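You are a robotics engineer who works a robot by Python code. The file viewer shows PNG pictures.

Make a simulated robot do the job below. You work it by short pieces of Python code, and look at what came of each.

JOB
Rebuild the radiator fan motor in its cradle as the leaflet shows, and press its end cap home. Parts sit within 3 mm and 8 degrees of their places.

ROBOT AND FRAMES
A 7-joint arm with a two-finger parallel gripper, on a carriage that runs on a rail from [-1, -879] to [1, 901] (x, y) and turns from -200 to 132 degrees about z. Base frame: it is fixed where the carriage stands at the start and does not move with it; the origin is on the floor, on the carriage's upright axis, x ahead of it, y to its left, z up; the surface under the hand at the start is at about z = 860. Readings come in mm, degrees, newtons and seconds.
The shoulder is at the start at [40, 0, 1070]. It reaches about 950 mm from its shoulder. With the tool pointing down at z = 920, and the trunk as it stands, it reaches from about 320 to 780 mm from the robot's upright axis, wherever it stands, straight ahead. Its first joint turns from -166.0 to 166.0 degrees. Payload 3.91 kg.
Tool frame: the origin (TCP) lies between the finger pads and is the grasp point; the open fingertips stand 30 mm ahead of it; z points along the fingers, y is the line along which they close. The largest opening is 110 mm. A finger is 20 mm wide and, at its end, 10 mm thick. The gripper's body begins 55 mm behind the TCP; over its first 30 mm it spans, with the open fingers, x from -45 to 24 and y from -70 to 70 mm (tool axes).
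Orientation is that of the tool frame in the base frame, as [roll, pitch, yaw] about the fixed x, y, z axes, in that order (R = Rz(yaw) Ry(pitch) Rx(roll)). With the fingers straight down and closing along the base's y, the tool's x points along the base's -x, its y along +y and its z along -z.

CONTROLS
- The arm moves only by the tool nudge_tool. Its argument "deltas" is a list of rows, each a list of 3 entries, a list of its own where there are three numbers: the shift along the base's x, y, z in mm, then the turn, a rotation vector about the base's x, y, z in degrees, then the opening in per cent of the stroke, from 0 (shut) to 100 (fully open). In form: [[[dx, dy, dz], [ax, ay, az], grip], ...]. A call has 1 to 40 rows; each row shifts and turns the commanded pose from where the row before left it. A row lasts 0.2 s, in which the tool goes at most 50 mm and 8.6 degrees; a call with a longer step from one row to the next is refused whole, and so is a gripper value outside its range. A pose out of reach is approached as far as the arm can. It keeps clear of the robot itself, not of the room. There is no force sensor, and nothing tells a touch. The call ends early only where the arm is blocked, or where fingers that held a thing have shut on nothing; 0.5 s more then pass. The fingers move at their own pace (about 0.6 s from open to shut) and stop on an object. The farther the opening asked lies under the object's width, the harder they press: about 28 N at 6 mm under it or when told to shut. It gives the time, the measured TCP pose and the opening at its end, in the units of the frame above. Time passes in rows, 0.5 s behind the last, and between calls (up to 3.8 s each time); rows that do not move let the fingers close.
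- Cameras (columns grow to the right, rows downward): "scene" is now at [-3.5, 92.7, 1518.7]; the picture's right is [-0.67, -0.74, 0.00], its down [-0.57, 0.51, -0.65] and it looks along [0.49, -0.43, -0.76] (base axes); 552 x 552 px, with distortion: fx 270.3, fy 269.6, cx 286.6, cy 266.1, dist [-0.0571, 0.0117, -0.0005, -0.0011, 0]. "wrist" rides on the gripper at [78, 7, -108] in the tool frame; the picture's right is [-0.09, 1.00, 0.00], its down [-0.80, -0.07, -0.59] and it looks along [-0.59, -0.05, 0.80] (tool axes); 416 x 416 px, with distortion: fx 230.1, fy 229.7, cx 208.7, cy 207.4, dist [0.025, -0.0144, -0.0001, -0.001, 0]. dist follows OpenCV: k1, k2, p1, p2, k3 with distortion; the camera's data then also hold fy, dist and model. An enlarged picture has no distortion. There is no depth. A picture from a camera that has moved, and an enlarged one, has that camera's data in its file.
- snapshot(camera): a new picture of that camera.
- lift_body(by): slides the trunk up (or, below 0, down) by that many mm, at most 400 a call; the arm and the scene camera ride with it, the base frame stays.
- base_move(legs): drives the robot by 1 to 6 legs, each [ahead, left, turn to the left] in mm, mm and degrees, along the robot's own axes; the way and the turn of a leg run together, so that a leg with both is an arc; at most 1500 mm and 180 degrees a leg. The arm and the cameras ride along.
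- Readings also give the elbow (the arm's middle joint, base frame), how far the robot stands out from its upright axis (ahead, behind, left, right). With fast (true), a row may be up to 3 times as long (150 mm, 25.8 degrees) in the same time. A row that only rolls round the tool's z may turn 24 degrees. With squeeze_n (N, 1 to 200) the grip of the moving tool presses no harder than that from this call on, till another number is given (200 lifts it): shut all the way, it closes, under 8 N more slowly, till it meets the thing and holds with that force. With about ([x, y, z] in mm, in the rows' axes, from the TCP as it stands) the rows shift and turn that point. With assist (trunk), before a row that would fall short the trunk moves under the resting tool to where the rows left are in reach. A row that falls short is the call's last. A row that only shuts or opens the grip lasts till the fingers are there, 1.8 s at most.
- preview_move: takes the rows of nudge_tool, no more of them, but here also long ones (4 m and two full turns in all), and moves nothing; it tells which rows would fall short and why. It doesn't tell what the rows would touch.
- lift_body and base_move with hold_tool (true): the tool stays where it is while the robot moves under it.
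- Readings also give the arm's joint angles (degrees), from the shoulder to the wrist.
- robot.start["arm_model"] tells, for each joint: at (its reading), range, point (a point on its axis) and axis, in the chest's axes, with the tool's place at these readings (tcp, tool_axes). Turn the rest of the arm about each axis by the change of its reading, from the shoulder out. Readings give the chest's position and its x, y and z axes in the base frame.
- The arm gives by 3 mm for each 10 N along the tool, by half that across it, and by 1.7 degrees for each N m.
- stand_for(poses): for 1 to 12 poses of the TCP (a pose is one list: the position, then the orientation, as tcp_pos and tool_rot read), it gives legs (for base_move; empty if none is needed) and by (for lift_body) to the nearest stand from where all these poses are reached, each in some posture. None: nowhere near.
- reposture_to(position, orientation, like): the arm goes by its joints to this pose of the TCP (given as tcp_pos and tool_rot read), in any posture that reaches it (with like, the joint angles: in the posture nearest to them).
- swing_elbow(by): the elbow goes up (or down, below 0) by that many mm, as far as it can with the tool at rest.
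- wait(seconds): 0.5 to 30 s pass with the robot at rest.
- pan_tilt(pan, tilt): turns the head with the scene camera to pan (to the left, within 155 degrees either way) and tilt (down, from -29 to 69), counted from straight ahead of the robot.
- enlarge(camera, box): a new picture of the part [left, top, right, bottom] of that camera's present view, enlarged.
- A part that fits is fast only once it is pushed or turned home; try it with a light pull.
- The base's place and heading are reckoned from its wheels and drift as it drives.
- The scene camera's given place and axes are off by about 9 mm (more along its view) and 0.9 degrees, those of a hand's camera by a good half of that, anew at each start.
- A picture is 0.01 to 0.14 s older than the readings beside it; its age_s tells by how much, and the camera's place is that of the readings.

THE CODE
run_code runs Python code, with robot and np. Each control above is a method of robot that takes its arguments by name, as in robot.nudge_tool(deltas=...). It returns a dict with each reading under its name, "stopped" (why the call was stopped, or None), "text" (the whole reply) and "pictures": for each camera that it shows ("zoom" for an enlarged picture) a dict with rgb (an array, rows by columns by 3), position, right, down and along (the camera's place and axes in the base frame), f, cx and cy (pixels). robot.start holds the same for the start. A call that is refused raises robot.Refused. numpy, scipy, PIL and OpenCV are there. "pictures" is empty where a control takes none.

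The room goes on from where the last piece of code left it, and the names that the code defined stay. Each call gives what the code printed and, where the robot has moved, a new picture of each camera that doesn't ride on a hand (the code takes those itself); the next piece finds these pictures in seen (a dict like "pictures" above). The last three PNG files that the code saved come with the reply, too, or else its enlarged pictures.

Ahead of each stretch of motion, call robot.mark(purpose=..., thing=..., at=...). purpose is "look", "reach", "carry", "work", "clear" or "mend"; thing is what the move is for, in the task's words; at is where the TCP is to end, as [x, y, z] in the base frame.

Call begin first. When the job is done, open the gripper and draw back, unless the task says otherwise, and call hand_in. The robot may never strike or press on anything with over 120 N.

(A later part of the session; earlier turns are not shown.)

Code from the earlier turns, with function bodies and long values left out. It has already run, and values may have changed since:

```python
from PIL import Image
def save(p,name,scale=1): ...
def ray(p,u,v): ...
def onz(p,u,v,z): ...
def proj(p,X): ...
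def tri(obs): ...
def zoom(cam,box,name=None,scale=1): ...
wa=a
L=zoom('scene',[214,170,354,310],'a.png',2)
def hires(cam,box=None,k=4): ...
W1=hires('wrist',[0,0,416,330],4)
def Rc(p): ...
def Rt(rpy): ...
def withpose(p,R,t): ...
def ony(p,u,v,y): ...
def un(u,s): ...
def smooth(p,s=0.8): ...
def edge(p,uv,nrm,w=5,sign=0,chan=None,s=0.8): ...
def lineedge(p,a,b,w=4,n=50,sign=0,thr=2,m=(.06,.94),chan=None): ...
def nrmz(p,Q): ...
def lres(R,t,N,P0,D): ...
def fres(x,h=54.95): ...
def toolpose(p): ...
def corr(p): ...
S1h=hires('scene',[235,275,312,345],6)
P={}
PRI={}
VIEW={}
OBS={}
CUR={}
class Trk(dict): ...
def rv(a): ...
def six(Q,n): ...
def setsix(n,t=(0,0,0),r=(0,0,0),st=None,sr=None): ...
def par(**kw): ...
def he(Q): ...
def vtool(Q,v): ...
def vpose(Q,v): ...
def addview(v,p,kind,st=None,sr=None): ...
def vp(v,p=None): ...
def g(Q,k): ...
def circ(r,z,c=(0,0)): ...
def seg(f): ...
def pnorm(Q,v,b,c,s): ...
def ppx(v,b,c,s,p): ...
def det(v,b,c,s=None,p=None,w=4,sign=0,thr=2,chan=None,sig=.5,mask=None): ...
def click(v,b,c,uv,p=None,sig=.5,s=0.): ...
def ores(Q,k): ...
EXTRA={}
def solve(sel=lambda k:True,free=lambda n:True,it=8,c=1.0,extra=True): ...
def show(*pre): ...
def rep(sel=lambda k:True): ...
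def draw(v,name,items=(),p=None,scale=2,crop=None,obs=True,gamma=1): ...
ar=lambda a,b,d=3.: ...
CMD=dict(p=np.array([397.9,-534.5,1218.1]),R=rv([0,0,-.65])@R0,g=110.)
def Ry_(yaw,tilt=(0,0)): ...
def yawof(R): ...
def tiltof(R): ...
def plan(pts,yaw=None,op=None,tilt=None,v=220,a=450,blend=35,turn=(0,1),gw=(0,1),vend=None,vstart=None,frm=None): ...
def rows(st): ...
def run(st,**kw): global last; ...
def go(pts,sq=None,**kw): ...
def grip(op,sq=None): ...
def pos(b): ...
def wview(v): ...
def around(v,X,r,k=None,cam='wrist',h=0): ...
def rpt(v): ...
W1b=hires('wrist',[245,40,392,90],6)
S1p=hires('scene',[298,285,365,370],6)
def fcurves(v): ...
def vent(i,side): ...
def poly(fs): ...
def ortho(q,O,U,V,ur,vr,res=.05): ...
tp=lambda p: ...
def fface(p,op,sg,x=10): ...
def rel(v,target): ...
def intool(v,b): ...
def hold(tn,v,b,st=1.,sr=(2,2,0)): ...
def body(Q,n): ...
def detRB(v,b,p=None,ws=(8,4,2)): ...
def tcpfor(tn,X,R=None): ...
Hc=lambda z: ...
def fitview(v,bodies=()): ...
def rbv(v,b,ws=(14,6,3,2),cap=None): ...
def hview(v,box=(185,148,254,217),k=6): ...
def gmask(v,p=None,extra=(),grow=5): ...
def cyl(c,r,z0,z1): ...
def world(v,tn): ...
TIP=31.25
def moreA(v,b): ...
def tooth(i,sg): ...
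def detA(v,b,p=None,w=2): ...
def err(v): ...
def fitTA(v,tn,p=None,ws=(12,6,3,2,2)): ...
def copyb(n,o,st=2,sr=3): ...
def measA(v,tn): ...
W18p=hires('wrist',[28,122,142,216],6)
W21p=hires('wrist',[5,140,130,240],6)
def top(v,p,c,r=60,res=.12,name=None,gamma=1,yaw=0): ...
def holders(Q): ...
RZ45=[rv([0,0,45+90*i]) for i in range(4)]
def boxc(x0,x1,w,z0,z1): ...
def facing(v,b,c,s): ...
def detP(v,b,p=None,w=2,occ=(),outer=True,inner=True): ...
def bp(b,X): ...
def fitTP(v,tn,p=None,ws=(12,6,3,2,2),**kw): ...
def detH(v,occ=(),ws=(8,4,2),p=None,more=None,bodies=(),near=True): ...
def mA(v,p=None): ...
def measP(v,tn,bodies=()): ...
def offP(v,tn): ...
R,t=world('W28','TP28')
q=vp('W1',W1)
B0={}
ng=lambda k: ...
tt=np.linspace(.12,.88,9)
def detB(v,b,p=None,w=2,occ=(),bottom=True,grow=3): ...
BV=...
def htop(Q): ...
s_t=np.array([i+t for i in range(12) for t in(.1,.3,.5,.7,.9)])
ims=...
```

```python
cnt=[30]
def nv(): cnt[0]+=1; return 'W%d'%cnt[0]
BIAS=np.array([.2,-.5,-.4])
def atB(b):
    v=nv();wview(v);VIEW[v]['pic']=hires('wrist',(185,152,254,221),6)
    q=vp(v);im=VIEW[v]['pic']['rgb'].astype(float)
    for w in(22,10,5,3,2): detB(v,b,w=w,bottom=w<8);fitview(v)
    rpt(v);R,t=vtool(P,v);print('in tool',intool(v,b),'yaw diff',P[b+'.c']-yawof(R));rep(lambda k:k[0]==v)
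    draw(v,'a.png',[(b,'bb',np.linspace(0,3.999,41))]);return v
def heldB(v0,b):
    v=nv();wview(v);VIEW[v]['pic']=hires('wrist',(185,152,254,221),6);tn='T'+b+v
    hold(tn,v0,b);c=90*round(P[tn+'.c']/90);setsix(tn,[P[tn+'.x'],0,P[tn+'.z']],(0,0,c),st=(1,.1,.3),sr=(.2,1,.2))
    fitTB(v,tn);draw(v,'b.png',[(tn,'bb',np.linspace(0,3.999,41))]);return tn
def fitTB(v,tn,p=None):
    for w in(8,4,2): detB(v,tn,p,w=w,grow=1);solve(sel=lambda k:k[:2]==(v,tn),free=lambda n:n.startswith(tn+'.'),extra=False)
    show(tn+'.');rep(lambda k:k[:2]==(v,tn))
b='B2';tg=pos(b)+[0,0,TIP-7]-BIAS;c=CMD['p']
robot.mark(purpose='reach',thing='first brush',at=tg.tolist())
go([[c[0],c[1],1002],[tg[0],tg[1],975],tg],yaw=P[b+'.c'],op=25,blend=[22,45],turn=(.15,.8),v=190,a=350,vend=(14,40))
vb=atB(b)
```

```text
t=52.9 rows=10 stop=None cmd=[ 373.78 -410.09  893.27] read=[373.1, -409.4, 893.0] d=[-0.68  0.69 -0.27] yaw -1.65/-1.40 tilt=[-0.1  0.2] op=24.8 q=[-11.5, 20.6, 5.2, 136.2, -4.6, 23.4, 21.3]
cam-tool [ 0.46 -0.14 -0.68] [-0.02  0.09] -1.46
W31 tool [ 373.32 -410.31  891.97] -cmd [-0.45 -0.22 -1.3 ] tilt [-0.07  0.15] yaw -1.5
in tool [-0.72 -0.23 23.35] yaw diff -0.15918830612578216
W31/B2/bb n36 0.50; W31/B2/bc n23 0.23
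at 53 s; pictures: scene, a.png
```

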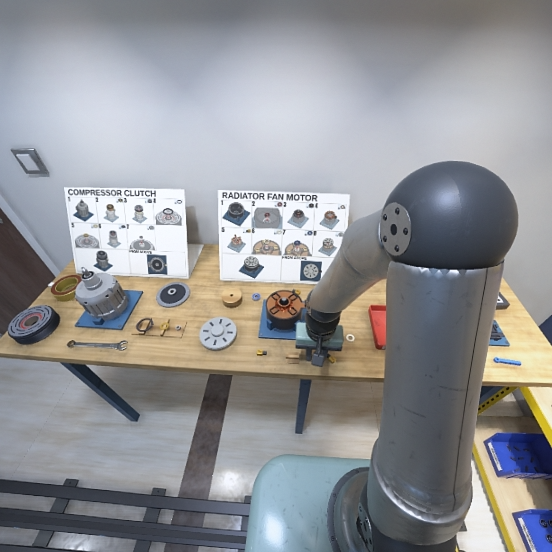

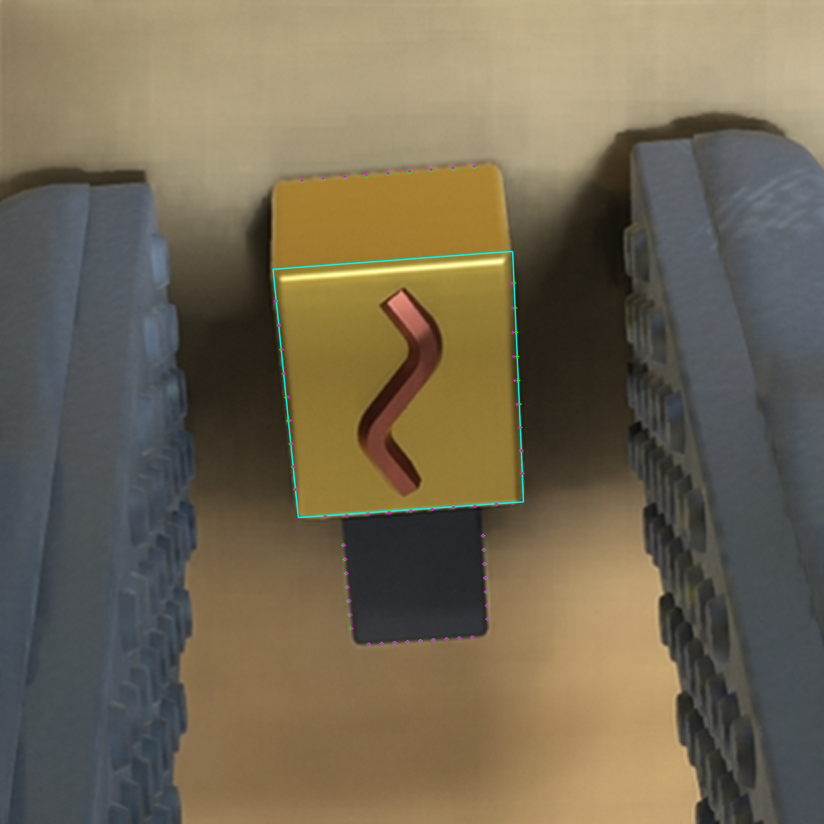

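```python
def closeB(vb,b):
    it=intool(vb,b);dz=float(np.clip(TIP-7.2-it[2],-1.5,1.5));dz=dz if abs(dz)>.5 else 0.
    run([dict(CMD,p=CMD['p']+[0,0,dz],g=19),dict(CMD,p=CMD['p']+[0,0,dz],g=0)],squeeze_n=24)
    v=nv();wview(v);VIEW[v]['pic']=hires('wrist',(185,152,254,221),6);tn='T'+b+v
    hold(tn,vb,b);c=90*round(P[tn+'.c']/90);setsix(tn,[P[tn+'.x'],0,P[tn+'.z']+dz],(0,0,c),st=(.4,.1,.4),sr=(.2,.5,.2))
    fitTB(v,tn);draw(v,'b.png',[(tn,'bb',np.linspace(0,3.999,41))]);return tn
def seat(i,dr=0,dz=0): return bp('P2',RZ45[i]@[36+dr,0,P['b_h']+dz])
def hang(i): return (P['P2.c']+45+90*i+180)%360-180
placed=[]
def boxpts(R,t): return [t+R@[x,y,z] for x in(-8.3,18.5) for y in(-6.8,6.8) for z in(1,-10)]
def measB(tn,i,name='a.png'):
    v=nv();wview(v);VIEW[v]['pic']=around(v,Hc(932),56,k=4);X=pos('P2')
    occ=[boxpts(*world(v,tn))]+[boxpts(*body(P,n)) for n in placed];com=[cyl(pos('A2'),17.5,932,943.5),cyl(pos('A2'),6.5,943,956)]
    def more(w,m): mA(v)(w,m);detP(v,'P2',w=w,occ=occ+com,outer=False,inner=False);det(v,'P2','htop',s_t[facing(v,'P2','htop',s_t)<-.1],sign=1,chan=(1,0,-.6),w=min(w,5),thr=8,mask=gmask(v,None,occ+com))
    detH(v,occ+com,more=more,ws=(12,6,3,2));rep(lambda k:k[0]==v);rpt(v)
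    draw(v,name,[(tn,'bb',np.linspace(0,3.999,41))],scale=1.4);return v
def offB(v,tn,i):
    R,t=world(v,tn);d=t-seat(i);u=rv([0,0,hang(i)]).T@d
    print('radial,tangential,up',u,'yaw err',round((np.degrees(np.arctan2(R[1,0],R[0,0]))-hang(i))%360-180,2));return d
print([hang(i) for i in range(4)])
tn=closeB(vb,b)
if 11<last['opening']<14:
    i=2;yw=hang(i)-180;tg=tcpfor(tn,seat(i,2.5,10),Ry_(yw))-BIAS;c=CMD['p']
    robot.mark(purpose='carry',thing='first brush',at=tcpfor(tn,seat(i,0,3),Ry_(yw)).tolist())
    r=go([[c[0],c[1],1000],[tg[0],tg[1],1003],tg],yaw=yw,turn=(.12,.8),blend=[55,14],v=140,a=240,vend=(14,30))
    v=measB(tn,i);d=offB(v,tn,i)
```

```text
[np.float64(-45.1135346541686), np.float64(44.8864653458314), np.float64(134.88646534583143), np.float64(-135.11353465416857)]
t=54.0 rows=2 stop=None cmd=[ 373.78 -410.09  893.97] read=[372.2, -410.7, 892.4] d=[-1.58 -0.61 -1.57] yaw -1.65/-1.40 tilt=[-0.1  0.2] op=12.0 q=[-11.4, 20.5, 5.2, 136.2, -4.6, 23.6, 21.3]
cam-tool [-0.   -0.11 -0.53] [0.01 0.12] -1.48
TB2W32.x=-0.64(0.08)  TB2W32.y=-0.04(0.04)  TB2W32.z=23.82(0.16)  TB2W32.a=0.06(0.19)  TB2W32.b=0.49(0.21)  TB2W32.c=-0.16(0.15)
W32/TB2W32/bb n18 0.19; W32/TB2W32/bc n23 0.31
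t=57.1 rows=14 stop=None cmd=[ 471.16 -290.51  976.26] read=[471.0, -289.9, 976.2] d=[-0.16  0.61 -0.06] yaw -45.11/-44.80 tilt=[0.07 0.07] op=12.0 q=[-25.0, 24.7, 2.4, 108.7, -1.2, 46.7, 72.2]
cam-tool [ 1.43  0.17 -0.9 ] [0.15 0.22] -44.9
W33/H/rimo n53 0.33; W33/A2/comi n18 0.37; W33/P2/hold n21 0.72; W33/P2/htop n5 0.38; W33/H/rimn n10 0.53; W33/A2/shaft n82 0.18
W33 tool [ 471.06 -289.33  975.11] -cmd [-0.1   1.17 -1.15] tilt [0.1  0.14] yaw -44.8
radial,tangential,up [ 3.96 -0.95  9.25] yaw err 0.15
at 57 s; pictures: scene, b.png, a.png
```

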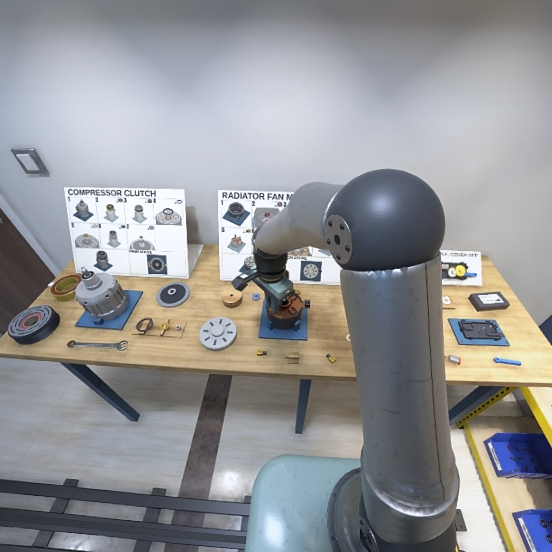

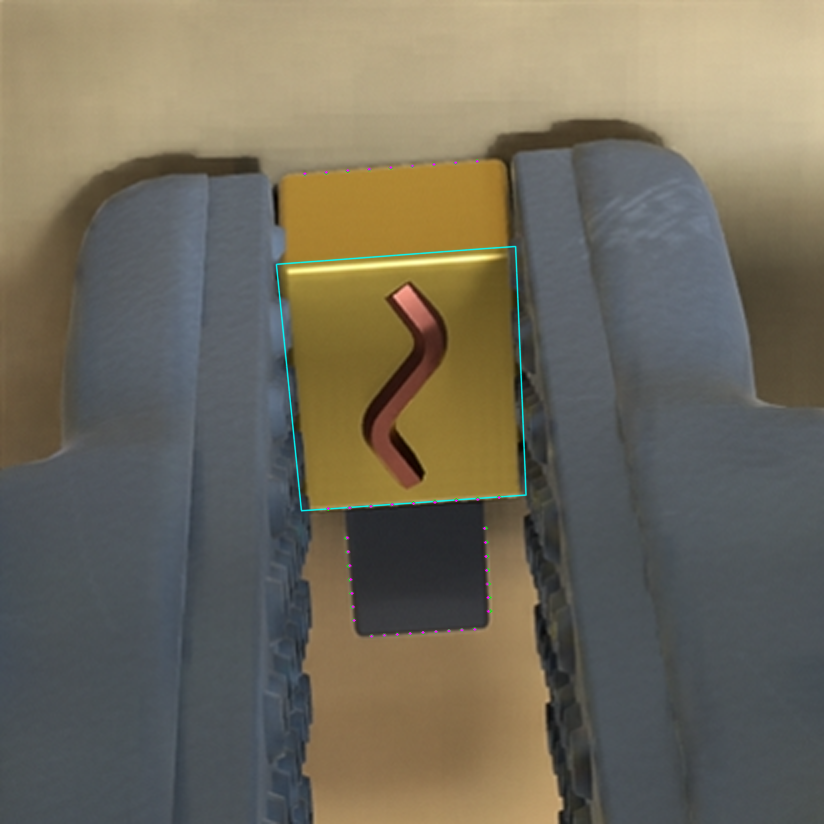

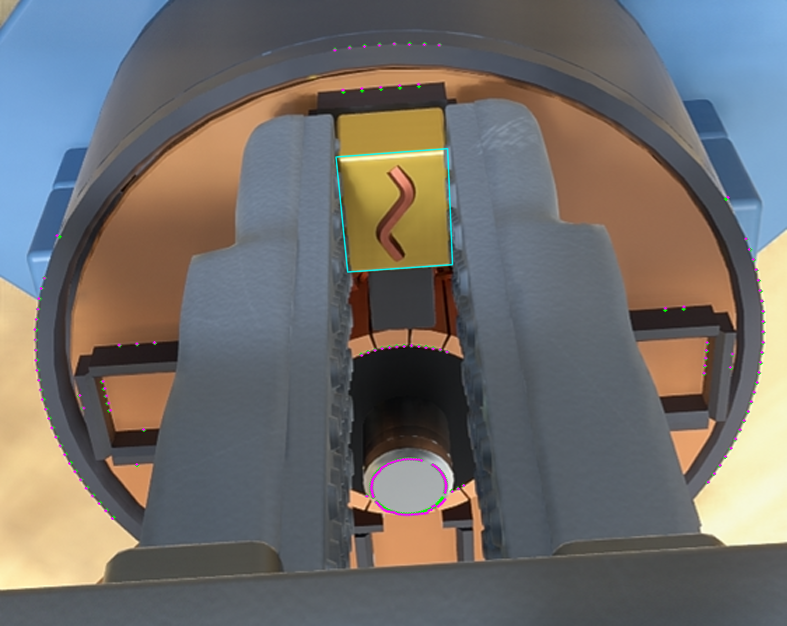

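```python
MEAN=np.array([.4,.1,0.])
def step(v,delta,first=.35,v_=10):
    delta=np.array(delta,float);rho=np.exp(-np.linalg.norm(delta)/7);dd=delta+(1-rho)*(err(v)-MEAN)
    tg=CMD['p']+dd;return go([tg-[0,0,dd[2]*(1-first)],tg],v=v_,a=100,blend=.6)
def measB(tn,i,name='a.png'):
    v=nv();wview(v);VIEW[v]['pic']=around(v,Hc(868),92,k=4,h=30);X=pos('P2')
    occ=([boxpts(*world(v,tn))] if tn else [])+[boxpts(*body(P,n)) for n in placed];com=[cyl(pos('A2'),17.5,932,943.5),cyl(pos('A2'),6.5,943,956)]
    def more(w,m): mA(v)(w,m);detP(v,'P2',w=w,occ=occ+com,outer=False,inner=False);det(v,'P2','htop',s_t[facing(v,'P2','htop',s_t)<-.1],sign=1,chan=(1,0,-.6),w=min(w,5),thr=8,mask=gmask(v,None,occ+com))
    detH(v,occ+com,more=more,ws=(12,6,3,2));rep(lambda k:k[0]==v);rpt(v)
    draw(v,name,[(tn,'bb',np.linspace(0,3.999,41))] if tn else [],scale=1.2);return v
want=lambda i,dr,dz:seat(i,dr,dz)-seat(i)
step(v,want(i,.5,6.8)-d)
v=measB(tn,i);d=offB(v,tn,i)
```

```text
t=58.1 rows=4 stop=None cmd=[ 472.69 -293.14  973.27] read=[470.6, -291.7, 972.7] d=[-2.09  1.44 -0.57] yaw -45.11/-44.80 tilt=[0.07 0.07] op=12.0 q=[-24.7, 24.9, 2.4, 108.8, -1.2, 46.3, 71.9]
cam-tool [ 0.16  1.53 -1.91] [0.12 0.13] -44.92
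W34/G/hexNR n24 0.18; W34/G/hexNL n24 0.12; W34/G/hexFL n21 0.37; W34/H/rimo n56 0.31; W34/A2/comi n17 0.50; W34/P2/hold n22 0.97; W34/P2/htop n3 0.82; W34/H/rimn n11 0.97; W34/A2/shaft n85 0.26
W34 tool [ 471.82 -291.99  972.67] -cmd [-0.88  1.15 -0.6 ] tilt [0.22 0.11] yaw -44.92
radial,tangential,up [1.58 0.35 6.81] yaw err 0.04
at 58 s; pictures: scene, a.png
```

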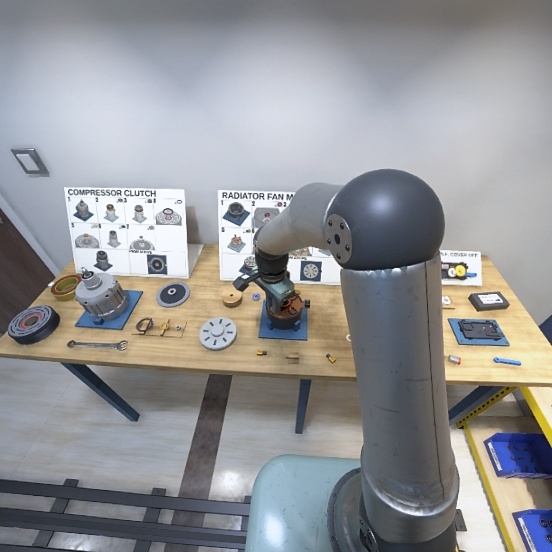

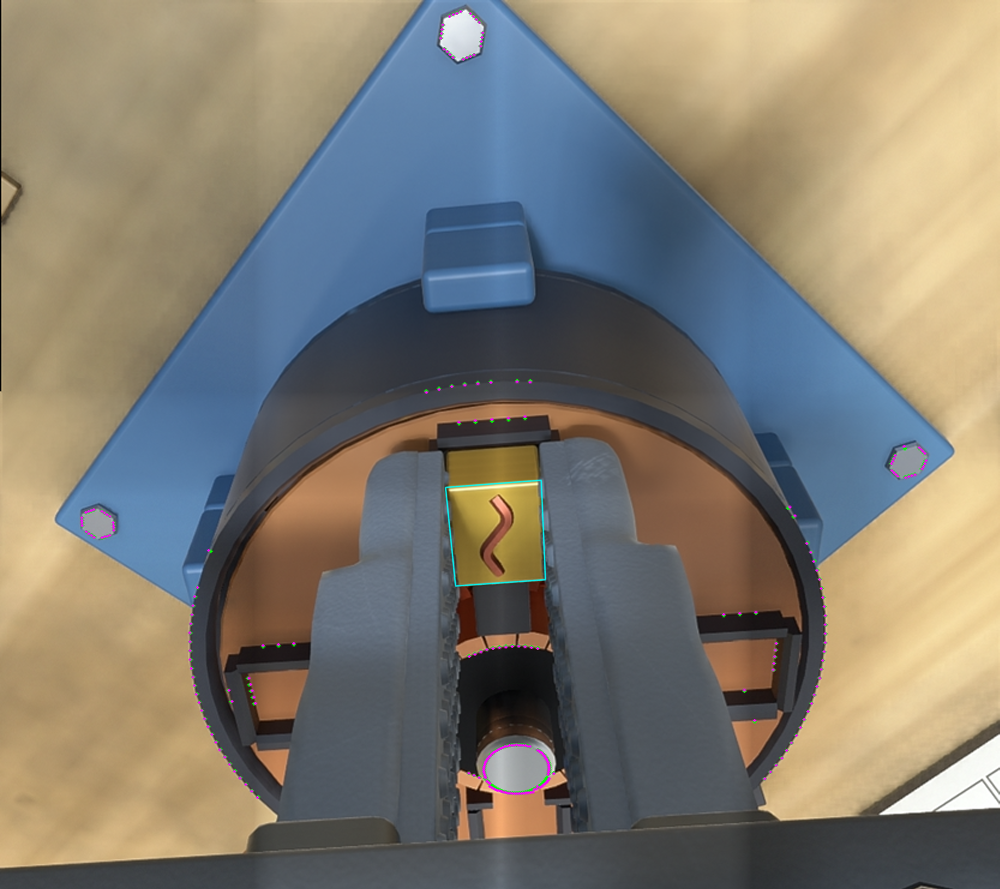

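```python
solve();show('P2','A2','p_',tn);rep(lambda k:k[0]==v);d=offB(v,tn,i)
step(v,want(i,.1,3.6)-d,first=.15,v_=8)
v=measB(tn,i);d=offB(v,tn,i)
```

```text
P2.x=498.96(0.16)  P2.y=-318.51(0.11)  P2.z=931.74(0.23)  P2.a=-0.07(0.09)  P2.b=-0.06(0.07)  P2.c=-90.17(0.07)
A2.x=499.10(0.16)  A2.y=-318.60(0.11)  A2.z=955.60(0.22)  A2.a=-0.06(0.08)  A2.b=0.07(0.09)  A2.c=-7.04(1.79)
p_R=48.80(0.03)  p_r=25.75(0.02)  p_t=2.52(0.05)  p_wi=7.02(0.02)  p_wo=9.27(0.02)  p_bi=44.50(0.03)  p_bo=46.66(0.03)  p_tw=9.00(0.00)  p_Rb=48.86(0.04)  p_h=5.46(0.04)  p_f=27.50(0.00)
TB2W32.x=-0.80(0.17)  TB2W32.y=-0.04(0.07)  TB2W32.z=24.12(0.25)  TB2W32.a=0.06(0.19)  TB2W32.b=0.17(0.27)  TB2W32.c=-0.19(0.15)
W34/G/hexNR n24 0.12; W34/G/hexNL n24 0.04; W34/G/hexFL n21 0.12; W34/H/rimo n56 0.14; W34/A2/comi n17 0.17; W34/P2/hold n22 0.18; W34/P2/htop n3 0.17; W34/H/rimn n11 0.32; W34/A2/shaft n85 0.24
radial,tangential,up [1.25 0.49 6.46] yaw err 0.07
t=58.9 rows=3 stop=None cmd=[ 473.41 -293.2   970.16] read=[473.0, -293.0, 970.8] d=[-0.41  0.2   0.64] yaw -45.11/-44.80 tilt=[0.07 0.07] op=12.0 q=[-24.6, 25.3, 2.3, 108.8, -1.2, 46.1, 71.7]
cam-tool [-0.31  0.52 -0.34] [0.16 0.14] -44.86
W35/G/hexNR n24 0.04; W35/G/hexNL n24 0.07; W35/G/hexFL n20 0.10; W35/H/rimo n55 0.13; W35/A2/comi n17 0.25; W35/P2/hold n23 0.16; W35/P2/htop n4 0.14; W35/H/rimn n6 0.90; W35/A2/shaft n84 0.18
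W35 tool [ 473.3  -292.54  970.19] -cmd [-0.1   0.65  0.03] tilt [0.13 0.12] yaw -44.91
radial,tangential,up [-0.23 -0.08  4.1 ] yaw err 0.06
at 59 s; pictures: scene, a.png
```

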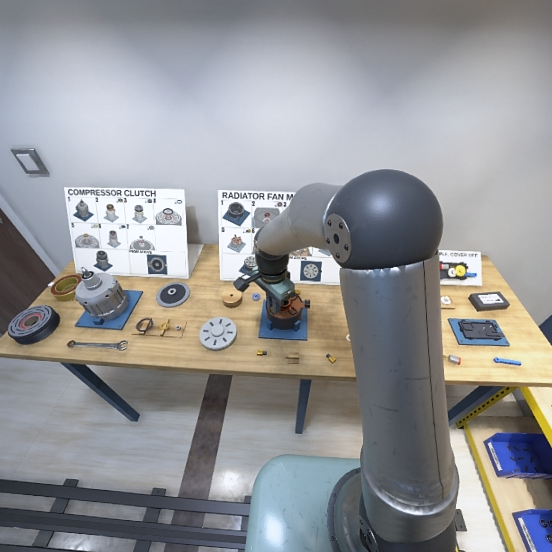

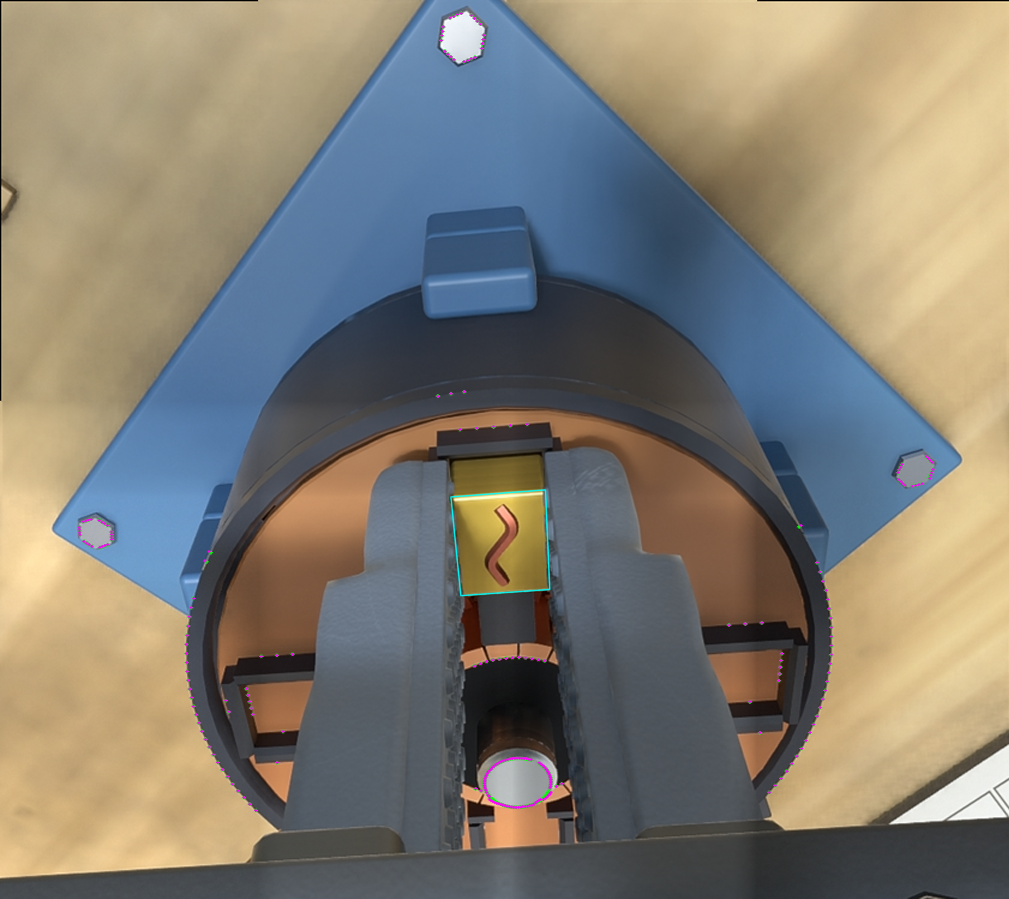

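```python
def relB(v,tn,i):
    R,t=vtool(P,v);gap=t[2]-TIP-(P['P2.z']+P['p_h']);dz=-max(0,gap-.6);print('tip gap',gap)
    R,t=world(v,tn);n='BS%d'%i;setsix(n,seat(i),(0,0,hang(i)+180),st=(1,1,3),sr=(3,3,3));placed.append(n)
    robot.mark(purpose='clear',thing='brush',at=(CMD['p']+[0,0,30]).tolist())
    q=CMD['p']+[0,0,dz];run(([dict(CMD,p=q)] if dz<-.2 else [])+[dict(CMD,p=q,g=19)])
    v=measB(None,i);pp=hires('wrist',(185,148,254,217),6)
    for w in(10,5,2):
        m=gmask(v,pp,grow=1);s=np.array([j+t for j in range(4) for t in tt]);f=facing(v,n,'bb',s)
        det(v,n,'bb',s[f<0],p=pp,w=w,chan=(.7,.3,-1),sign=-1,thr=3,mask=m)
        solve(sel=lambda k:k[:2]==(v,n),free=lambda a:a in(n+'.x',n+'.y',n+'.z',n+'.c'),extra=False)
    print('seat offset',rv([0,0,hang(i)]).T@(pos(n)-seat(i)),P[n+'.c']-hang(i)-180)
    draw(v,'b.png',[(n,'bb',np.linspace(0,3.999,41)),(n,'bc',np.linspace(0,2.999,31))],p=pp,gamma=.8)
relB(v,tn,i)
```

```text
tip gap 1.7444309247740648
t=59.7 rows=2 stop=None cmd=[ 473.41 -293.2   969.01] read=[473.2, -294.4, 968.2] d=[-0.21 -1.2  -0.81] yaw -45.11/-44.80 tilt=[0.07 0.07] op=18.9 q=[-24.5, 25.4, 2.3, 108.9, -1.2, 45.9, 71.6]
cam-tool [ 0.34  0.39 -1.56] [0.16 0.09] -44.89
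W36/G/hexNR n23 0.08; W36/G/hexNL n24 0.09; W36/G/hexFL n20 0.09; W36/H/rimo n47 0.13; W36/A2/comi n40 0.19; W36/P2/hold n16 0.44; W36/P2/htop n2 0.44; W36/H/rimn n4 2.00; W36/A2/shaft n84 0.26
W36 tool [ 473.37 -293.52  968.58] -cmd [-0.04 -0.33 -0.44] tilt [0.13 0.1 ] yaw -44.92
seat offset [0.12 0.08 0.82] -1.463221517229215
at 60 s; pictures: scene, a.png, b.png
```

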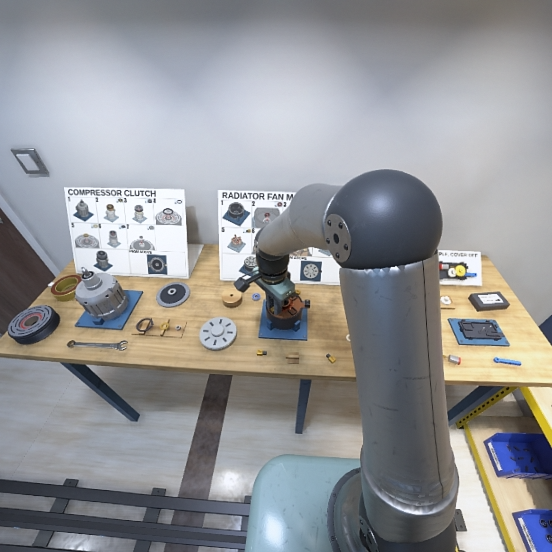

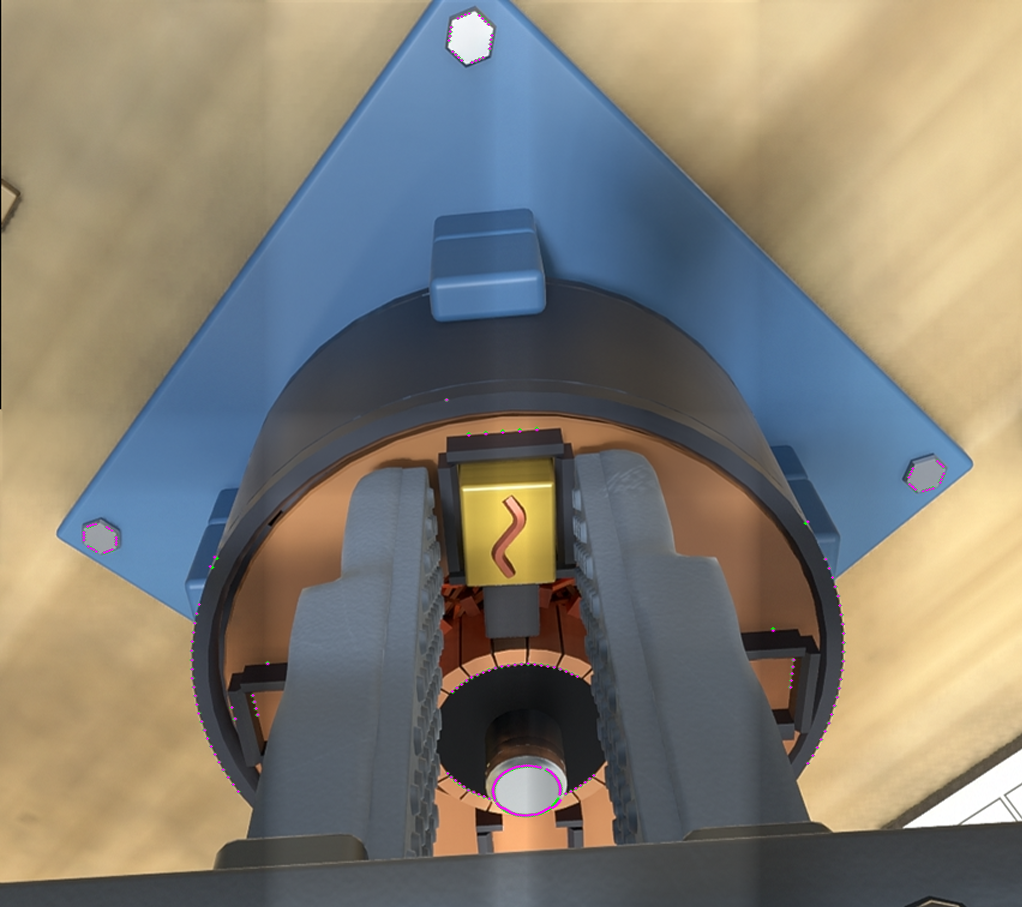

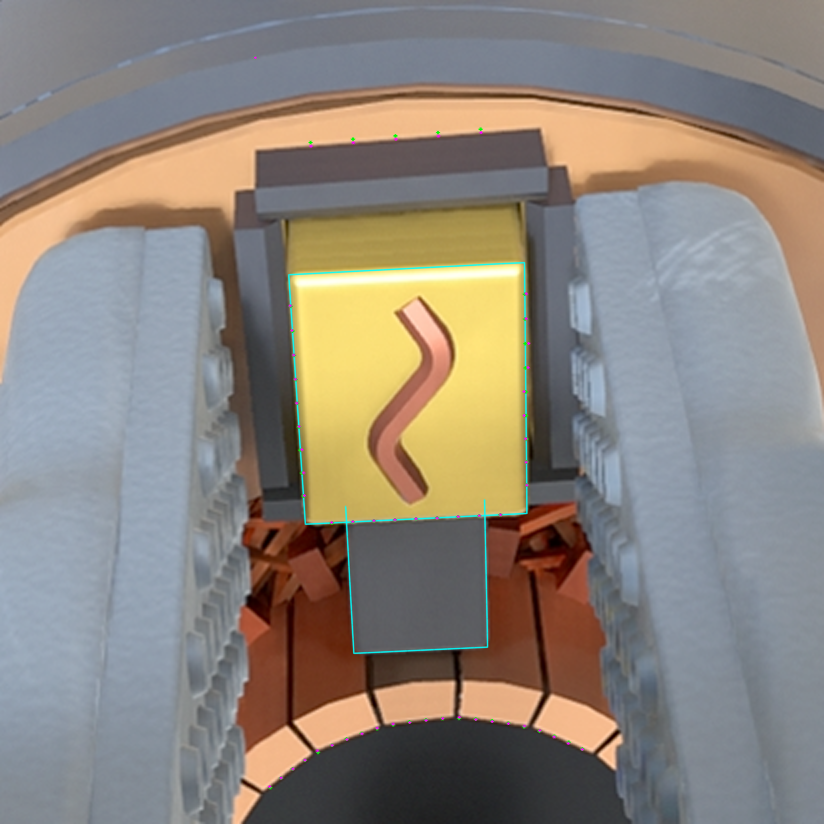

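```python
b='B1';tg=pos(b)+[0,0,TIP-7]-BIAS;c=CMD['p']
robot.mark(purpose='reach',thing='second brush',at=tg.tolist())
go([[c[0],c[1],1000],[tg[0],tg[1],965],tg],yaw=P[b+'.c'],op=25,blend=[20,42],turn=(.07,.86),gw=(.2,.3),v=190,a=350,vend=(14,40))
vb=atB(b)
```

```text
t=63.4 rows=17 stop=None cmd=[ 371.47 -454.23  893.62] read=[371.6, -453.4, 894.6] d=[0.13 0.83 0.98] yaw 42.22/42.30 tilt=[ 0.21 -0.08] op=25.0 q=[0.9, 19.6, 10.9, 138.1, -9.2, 22.8, -25.1]
cam-tool [-0.25  1.59  0.03] [0.14 0.06] 42.28
W37 tool [ 371.62 -453.51  893.53] -cmd [ 0.15  0.72 -0.09] tilt [ 0.16 -0.01] yaw 42.12
in tool [ 0.83 -0.99 24.55] yaw diff 0.10537920776455678
W37/B1/bb n36 0.26; W37/B1/bc n22 0.10
at 63 s; pictures: scene, a.png
```

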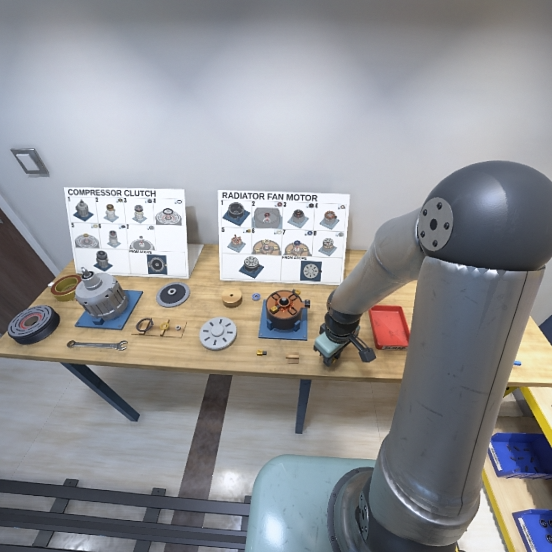

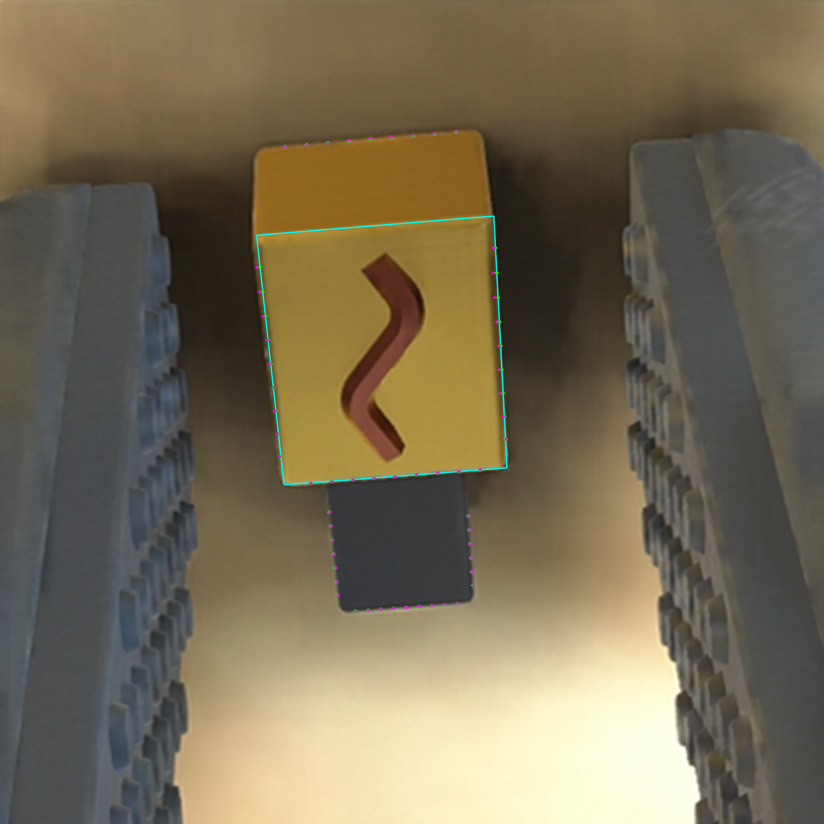

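```python
tn=closeB(vb,b)
if 11<last['opening']<14:
    i=3;yw=hang(i)+180;f_=lambda dr,dz:tcpfor(tn,seat(i,dr,dz),Ry_(yw))-MEAN;c=CMD['p']
    robot.mark(purpose='carry',thing='second brush',at=f_(0,3).tolist())
    r=go([[c[0],c[1],990],f_(5,34),f_(1.3,8.3)],yaw=yw,turn=(.12,.8),blend=[55,14],v=140,a=240,vend=(14,30))
    v=measB(tn,i);solve();show('P2',tn);d=offB(v,tn,i)
```

```text
t=64.5 rows=2 stop=None cmd=[ 371.47 -454.23  893.12] read=[370.5, -455.5, 894.3] d=[-0.97 -1.27  1.18] yaw 42.22/42.30 tilt=[ 0.13 -0.15] op=11.5 q=[1.0, 19.7, 10.9, 138.2, -9.2, 22.7, -25.3]
cam-tool [-0.36 -0.43 -0.38] [0.03 0.08] 42.36
TB1W38.x=0.13(0.08)  TB1W38.y=0.06(0.04)  TB1W38.z=23.66(0.15)  TB1W38.a=-0.06(0.19)  TB1W38.b=0.21(0.21)  TB1W38.c=0.18(0.14)
W38/TB1W38/bb n18 0.09; W38/TB1W38/bc n23 0.07
t=67.8 rows=14 stop=None cmd=[ 472.22 -344.84  973.99] read=[470.8, -345.1, 973.6] d=[-1.42 -0.26 -0.39] yaw 44.83/44.80 tilt=[-0.07 -0.07] op=11.5 q=[-7.3, 23.1, 16.4, 112.8, -9.2, 45.2, -16.6]
cam-tool [0.2  2.05 0.4 ] [-0.12 -0.09] 44.84
W39/G/hexNR n24 0.06; W39/G/hexNL n24 0.06; W39/G/hexFR n15 0.14; W39/H/rimo n57 0.19; W39/A2/comi n16 0.61; W39/P2/hold n17 0.17; W39/P2/htop n2 0.45; W39/H/rimn n4 0.35; W39/A2/shaft n79 0.49
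W39 tool [ 472.34 -344.18  974.27] -cmd [0.12 0.65 0.28] tilt [-0.08 -0.21] yaw 44.83
P2.x=498.85(0.14)  P2.y=-318.53(0.10)  P2.z=931.62(0.21)  P2.a=-0.09(0.07)  P2.b=-0.03(0.05)  P2.c=-90.20(0.05)
TB1W38.x=0.22(0.15)  TB1W38.y=0.03(0.06)  TB1W38.z=23.78(0.23)  TB1W38.a=-0.07(0.19)  TB1W38.b=0.19(0.25)  TB1W38.c=0.16(0.15)
radial,tangential,up [ 1.06 -0.56  8.54] yaw err 0.2
at 68 s; pictures: scene, b.png, a.png
```

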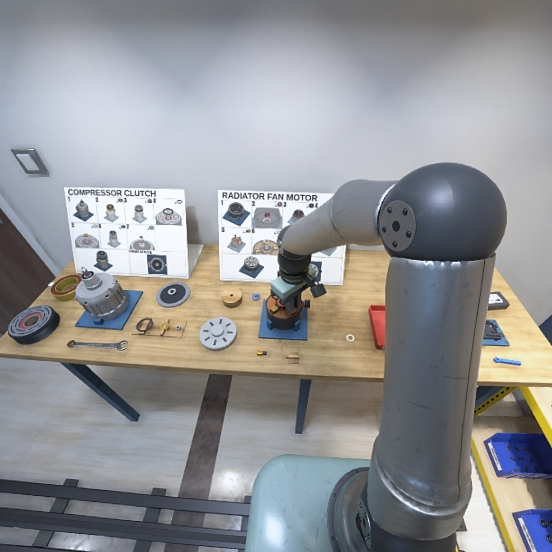

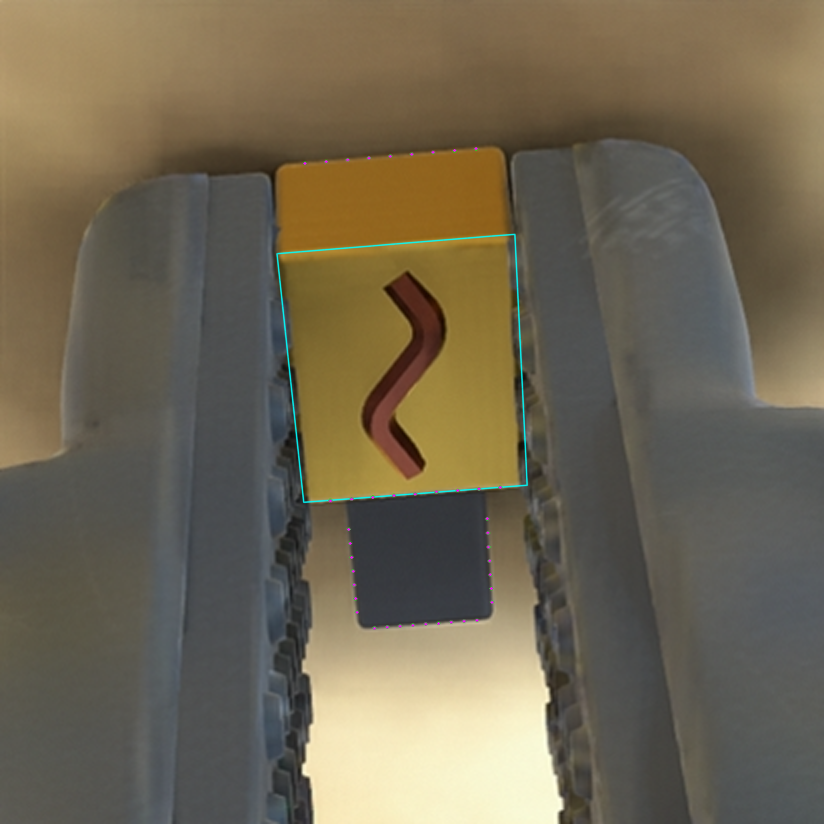

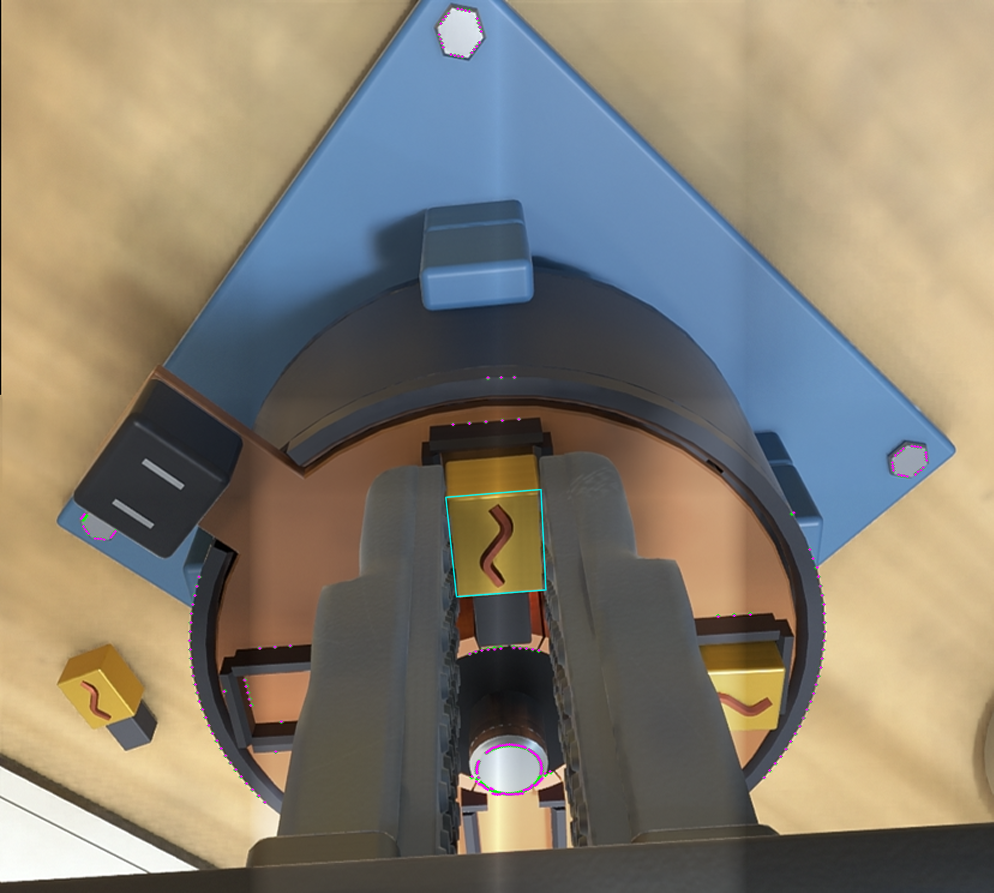

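```python
step(v,want(i,.15,4.0)-d,first=.3,v_=9)
v=measB(tn,i);d=offB(v,tn,i)
if np.hypot(*d[:2])<.65 and d[2]<5: relB(v,tn,i)
```

```text
t=68.7 rows=4 stop=None cmd=[ 473.08 -344.26  969.57] read=[474.0, -343.1, 970.2] d=[0.92 1.16 0.63] yaw 44.83/44.80 tilt=[-0.07 -0.07] op=11.5 q=[-7.5, 23.6, 16.3, 112.8, -9.4, 44.7, -16.3]
cam-tool [ 1.27 -0.47  1.2 ] [-0.17 -0.21] 44.7
W40/G/hexNR n24 0.08; W40/G/hexNL n24 0.06; W40/G/hexFR n14 0.11; W40/H/rimo n58 0.18; W40/A2/comi n16 0.29; W40/P2/hold n18 0.34; W40/P2/htop n2 0.25; W40/H/rimn n12 0.18; W40/A2/shaft n79 0.32
W40 tool [ 473.64 -343.22  970.32] -cmd [0.56 1.04 0.74] tilt [-0.07 -0.19] yaw 44.81
radial,tangential,up [-0.51 -0.19  4.61] yaw err 0.17
tip gap 1.9893490417669
t=69.4 rows=2 stop=None cmd=[ 473.08 -344.26  968.19] read=[474.6, -343.1, 968.3] d=[1.52 1.16 0.11] yaw 44.83/44.80 tilt=[-0.07 -0.07] op=18.8 q=[-7.5, 23.9, 16.2, 112.7, -9.5, 44.4, -16.3]
cam-tool [ 1.49  1.27 -1.31] [-0.15 -0.1 ] 44.8
W41/G/hexNR n24 0.06; W41/G/hexNL n24 0.10; W41/H/rimo n50 0.16; W41/A2/comi n38 0.33; W41/P2/hold n13 1.07; W41/H/rimn n14 0.11; W41/A2/shaft n80 0.49
W41 tool [ 474.5  -343.22  967.81] -cmd [ 1.42  1.05 -0.37] tilt [-0.05 -0.23] yaw 44.81
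seat offset [-1.97  0.63 -1.97] -0.8578988646390258
at 69 s; pictures: scene, a.png, b.png
```

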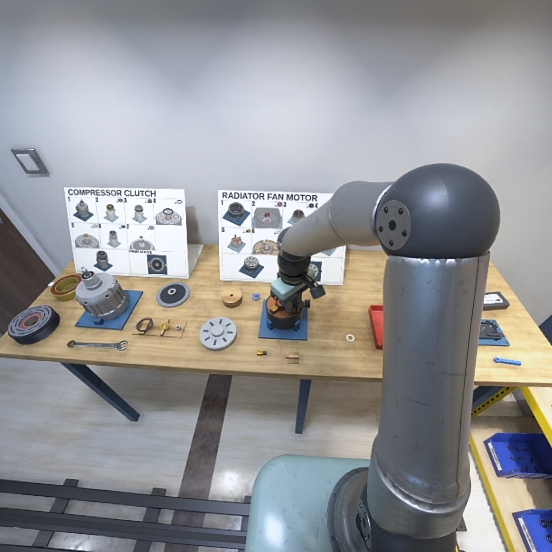

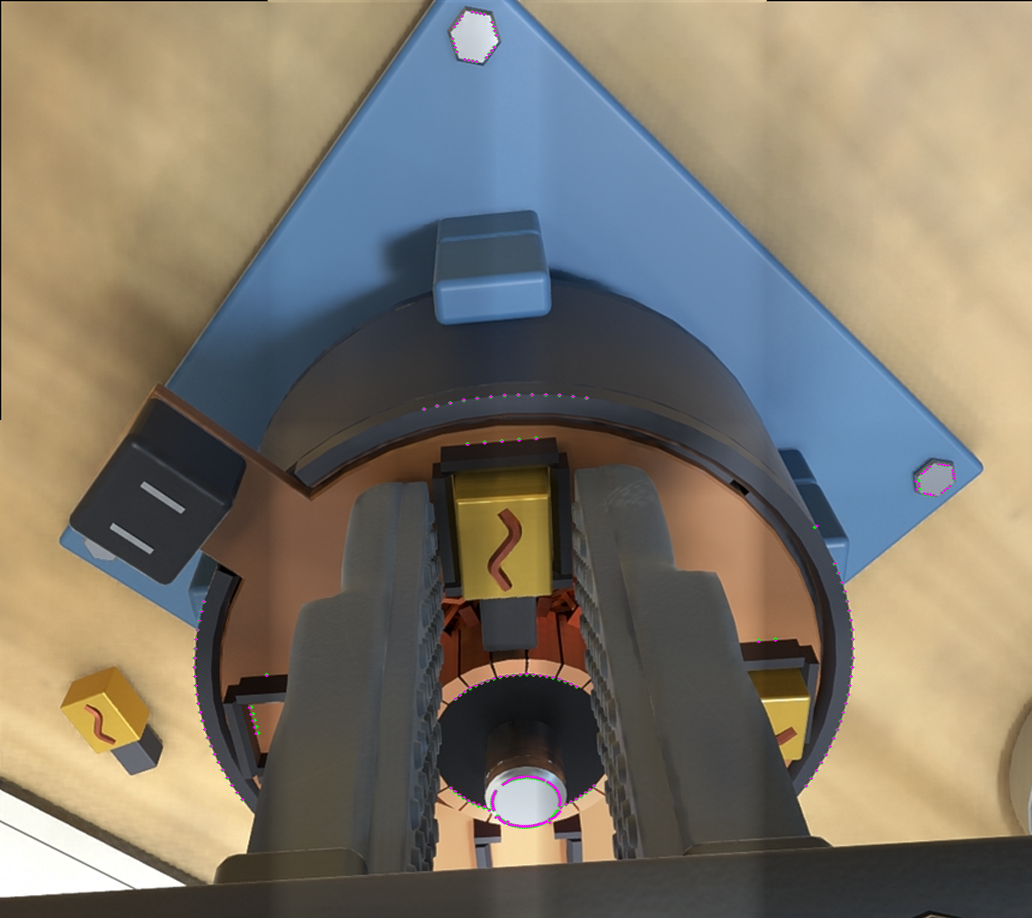

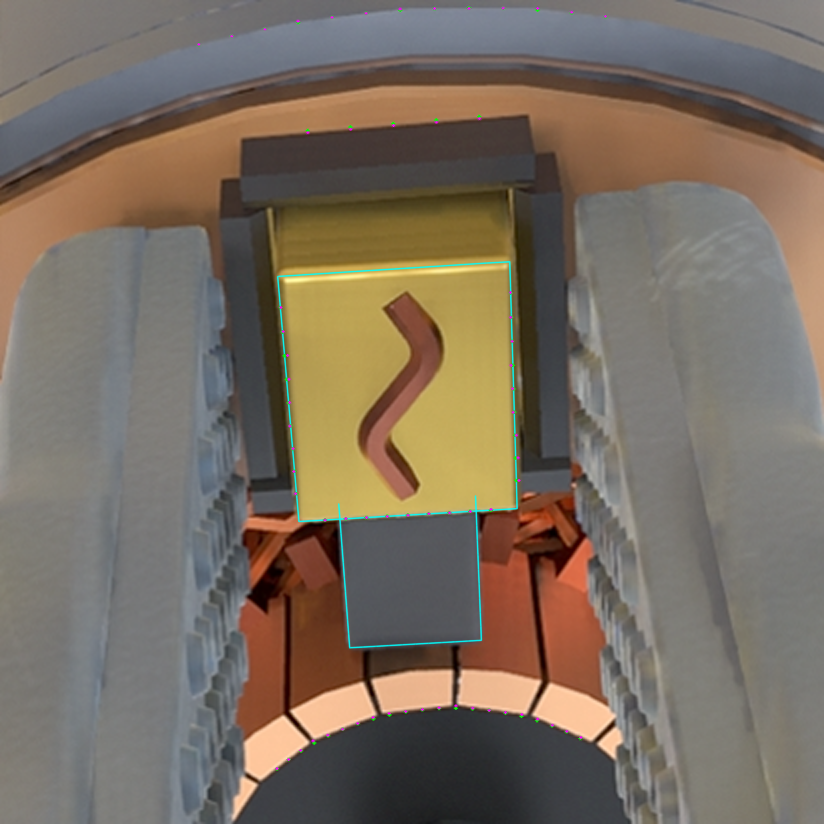

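```python
def renew(b,st=.35,sr=(.1,.1,.4),keep=()):
    n='%s_%d'%(b,cnt[0])
    for a in 'xyzabc': P[n+'.'+a]=P[b+'.'+a];PRI[n+'.'+a]=PRI[b+'.'+a]
    for k in [k for k in OBS if k[1]==b and k[0] not in keep]: OBS[(k[0],n,k[2])]=OBS.pop(k)
    setsix(b,pos(b),[P[b+'.'+a] for a in 'abc'],st=(st,st,.08),sr=sr)
def tidy():
    for k in [k for k in OBS if k[1].startswith('BS')]: OBS.pop(k)
    for n in placed: j=int(n[2]);setsix(n,seat(j),(0,0,hang(j)+180),st=(1,1,3),sr=(3,3,3))
tidy();renew('P2',keep=('W41',));renew('A2',sr=(.4,.4,3),keep=('W41',))
detB('W39','B4',w=3);detB('W41','B4',w=3);solve();show('P2.','A2.','B4')
b='B4';tg=pos(b)+[0,0,TIP-7.2]-BIAS;c=CMD['p']
robot.mark(purpose='reach',thing='third brush',at=tg.tolist())
go([[c[0],c[1],1010],[tg[0],tg[1],1003],tg],yaw=P[b+'.c'],op=25,blend=[18,42],turn=(.15,.8),gw=(.2,.3),v=180,a=350,vend=(14,40))
vb=atB(b)
```

```text
P2.x=499.25(0.15)  P2.y=-318.71(0.11)  P2.z=931.65(0.08)  P2.a=-0.08(0.10)  P2.b=-0.05(0.10)  P2.c=-90.29(0.13)
A2.x=498.92(0.14)  A2.y=-318.66(0.13)  A2.z=955.50(0.08)  A2.a=-0.19(0.18)  A2.b=0.27(0.18)  A2.c=-4.77(3.00)
B4.x=604.31(0.16)  B4.y=-357.50(0.12)  B4.z=868.80(0.18)  B4.c=62.60(0.22)
t=72.0 rows=11 stop=None cmd=[ 604.11 -357.    893.25] read=[604.3, -354.9, 892.7] d=[ 0.19  2.1  -0.55] yaw 62.60/62.70 tilt=[-0.13 -0.04] op=24.8 q=[-4.5, 45.8, 16.3, 88.1, -15.6, 48.3, -37.0]
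cam-tool [ 0.86  3.68 -1.82] [-0.03  0.06] 62.88
W42 tool [ 605.21 -354.55  892.04] -cmd [ 1.1   2.45 -1.21] tilt [-0.07 -0.  ] yaw 62.82
in tool [ 3.01 -0.53 23.25] yaw diff -0.22231593828875162
W42/B4/bb n36 0.12; W42/B4/bc n23 0.13
at 72 s; pictures: scene, a.png
```

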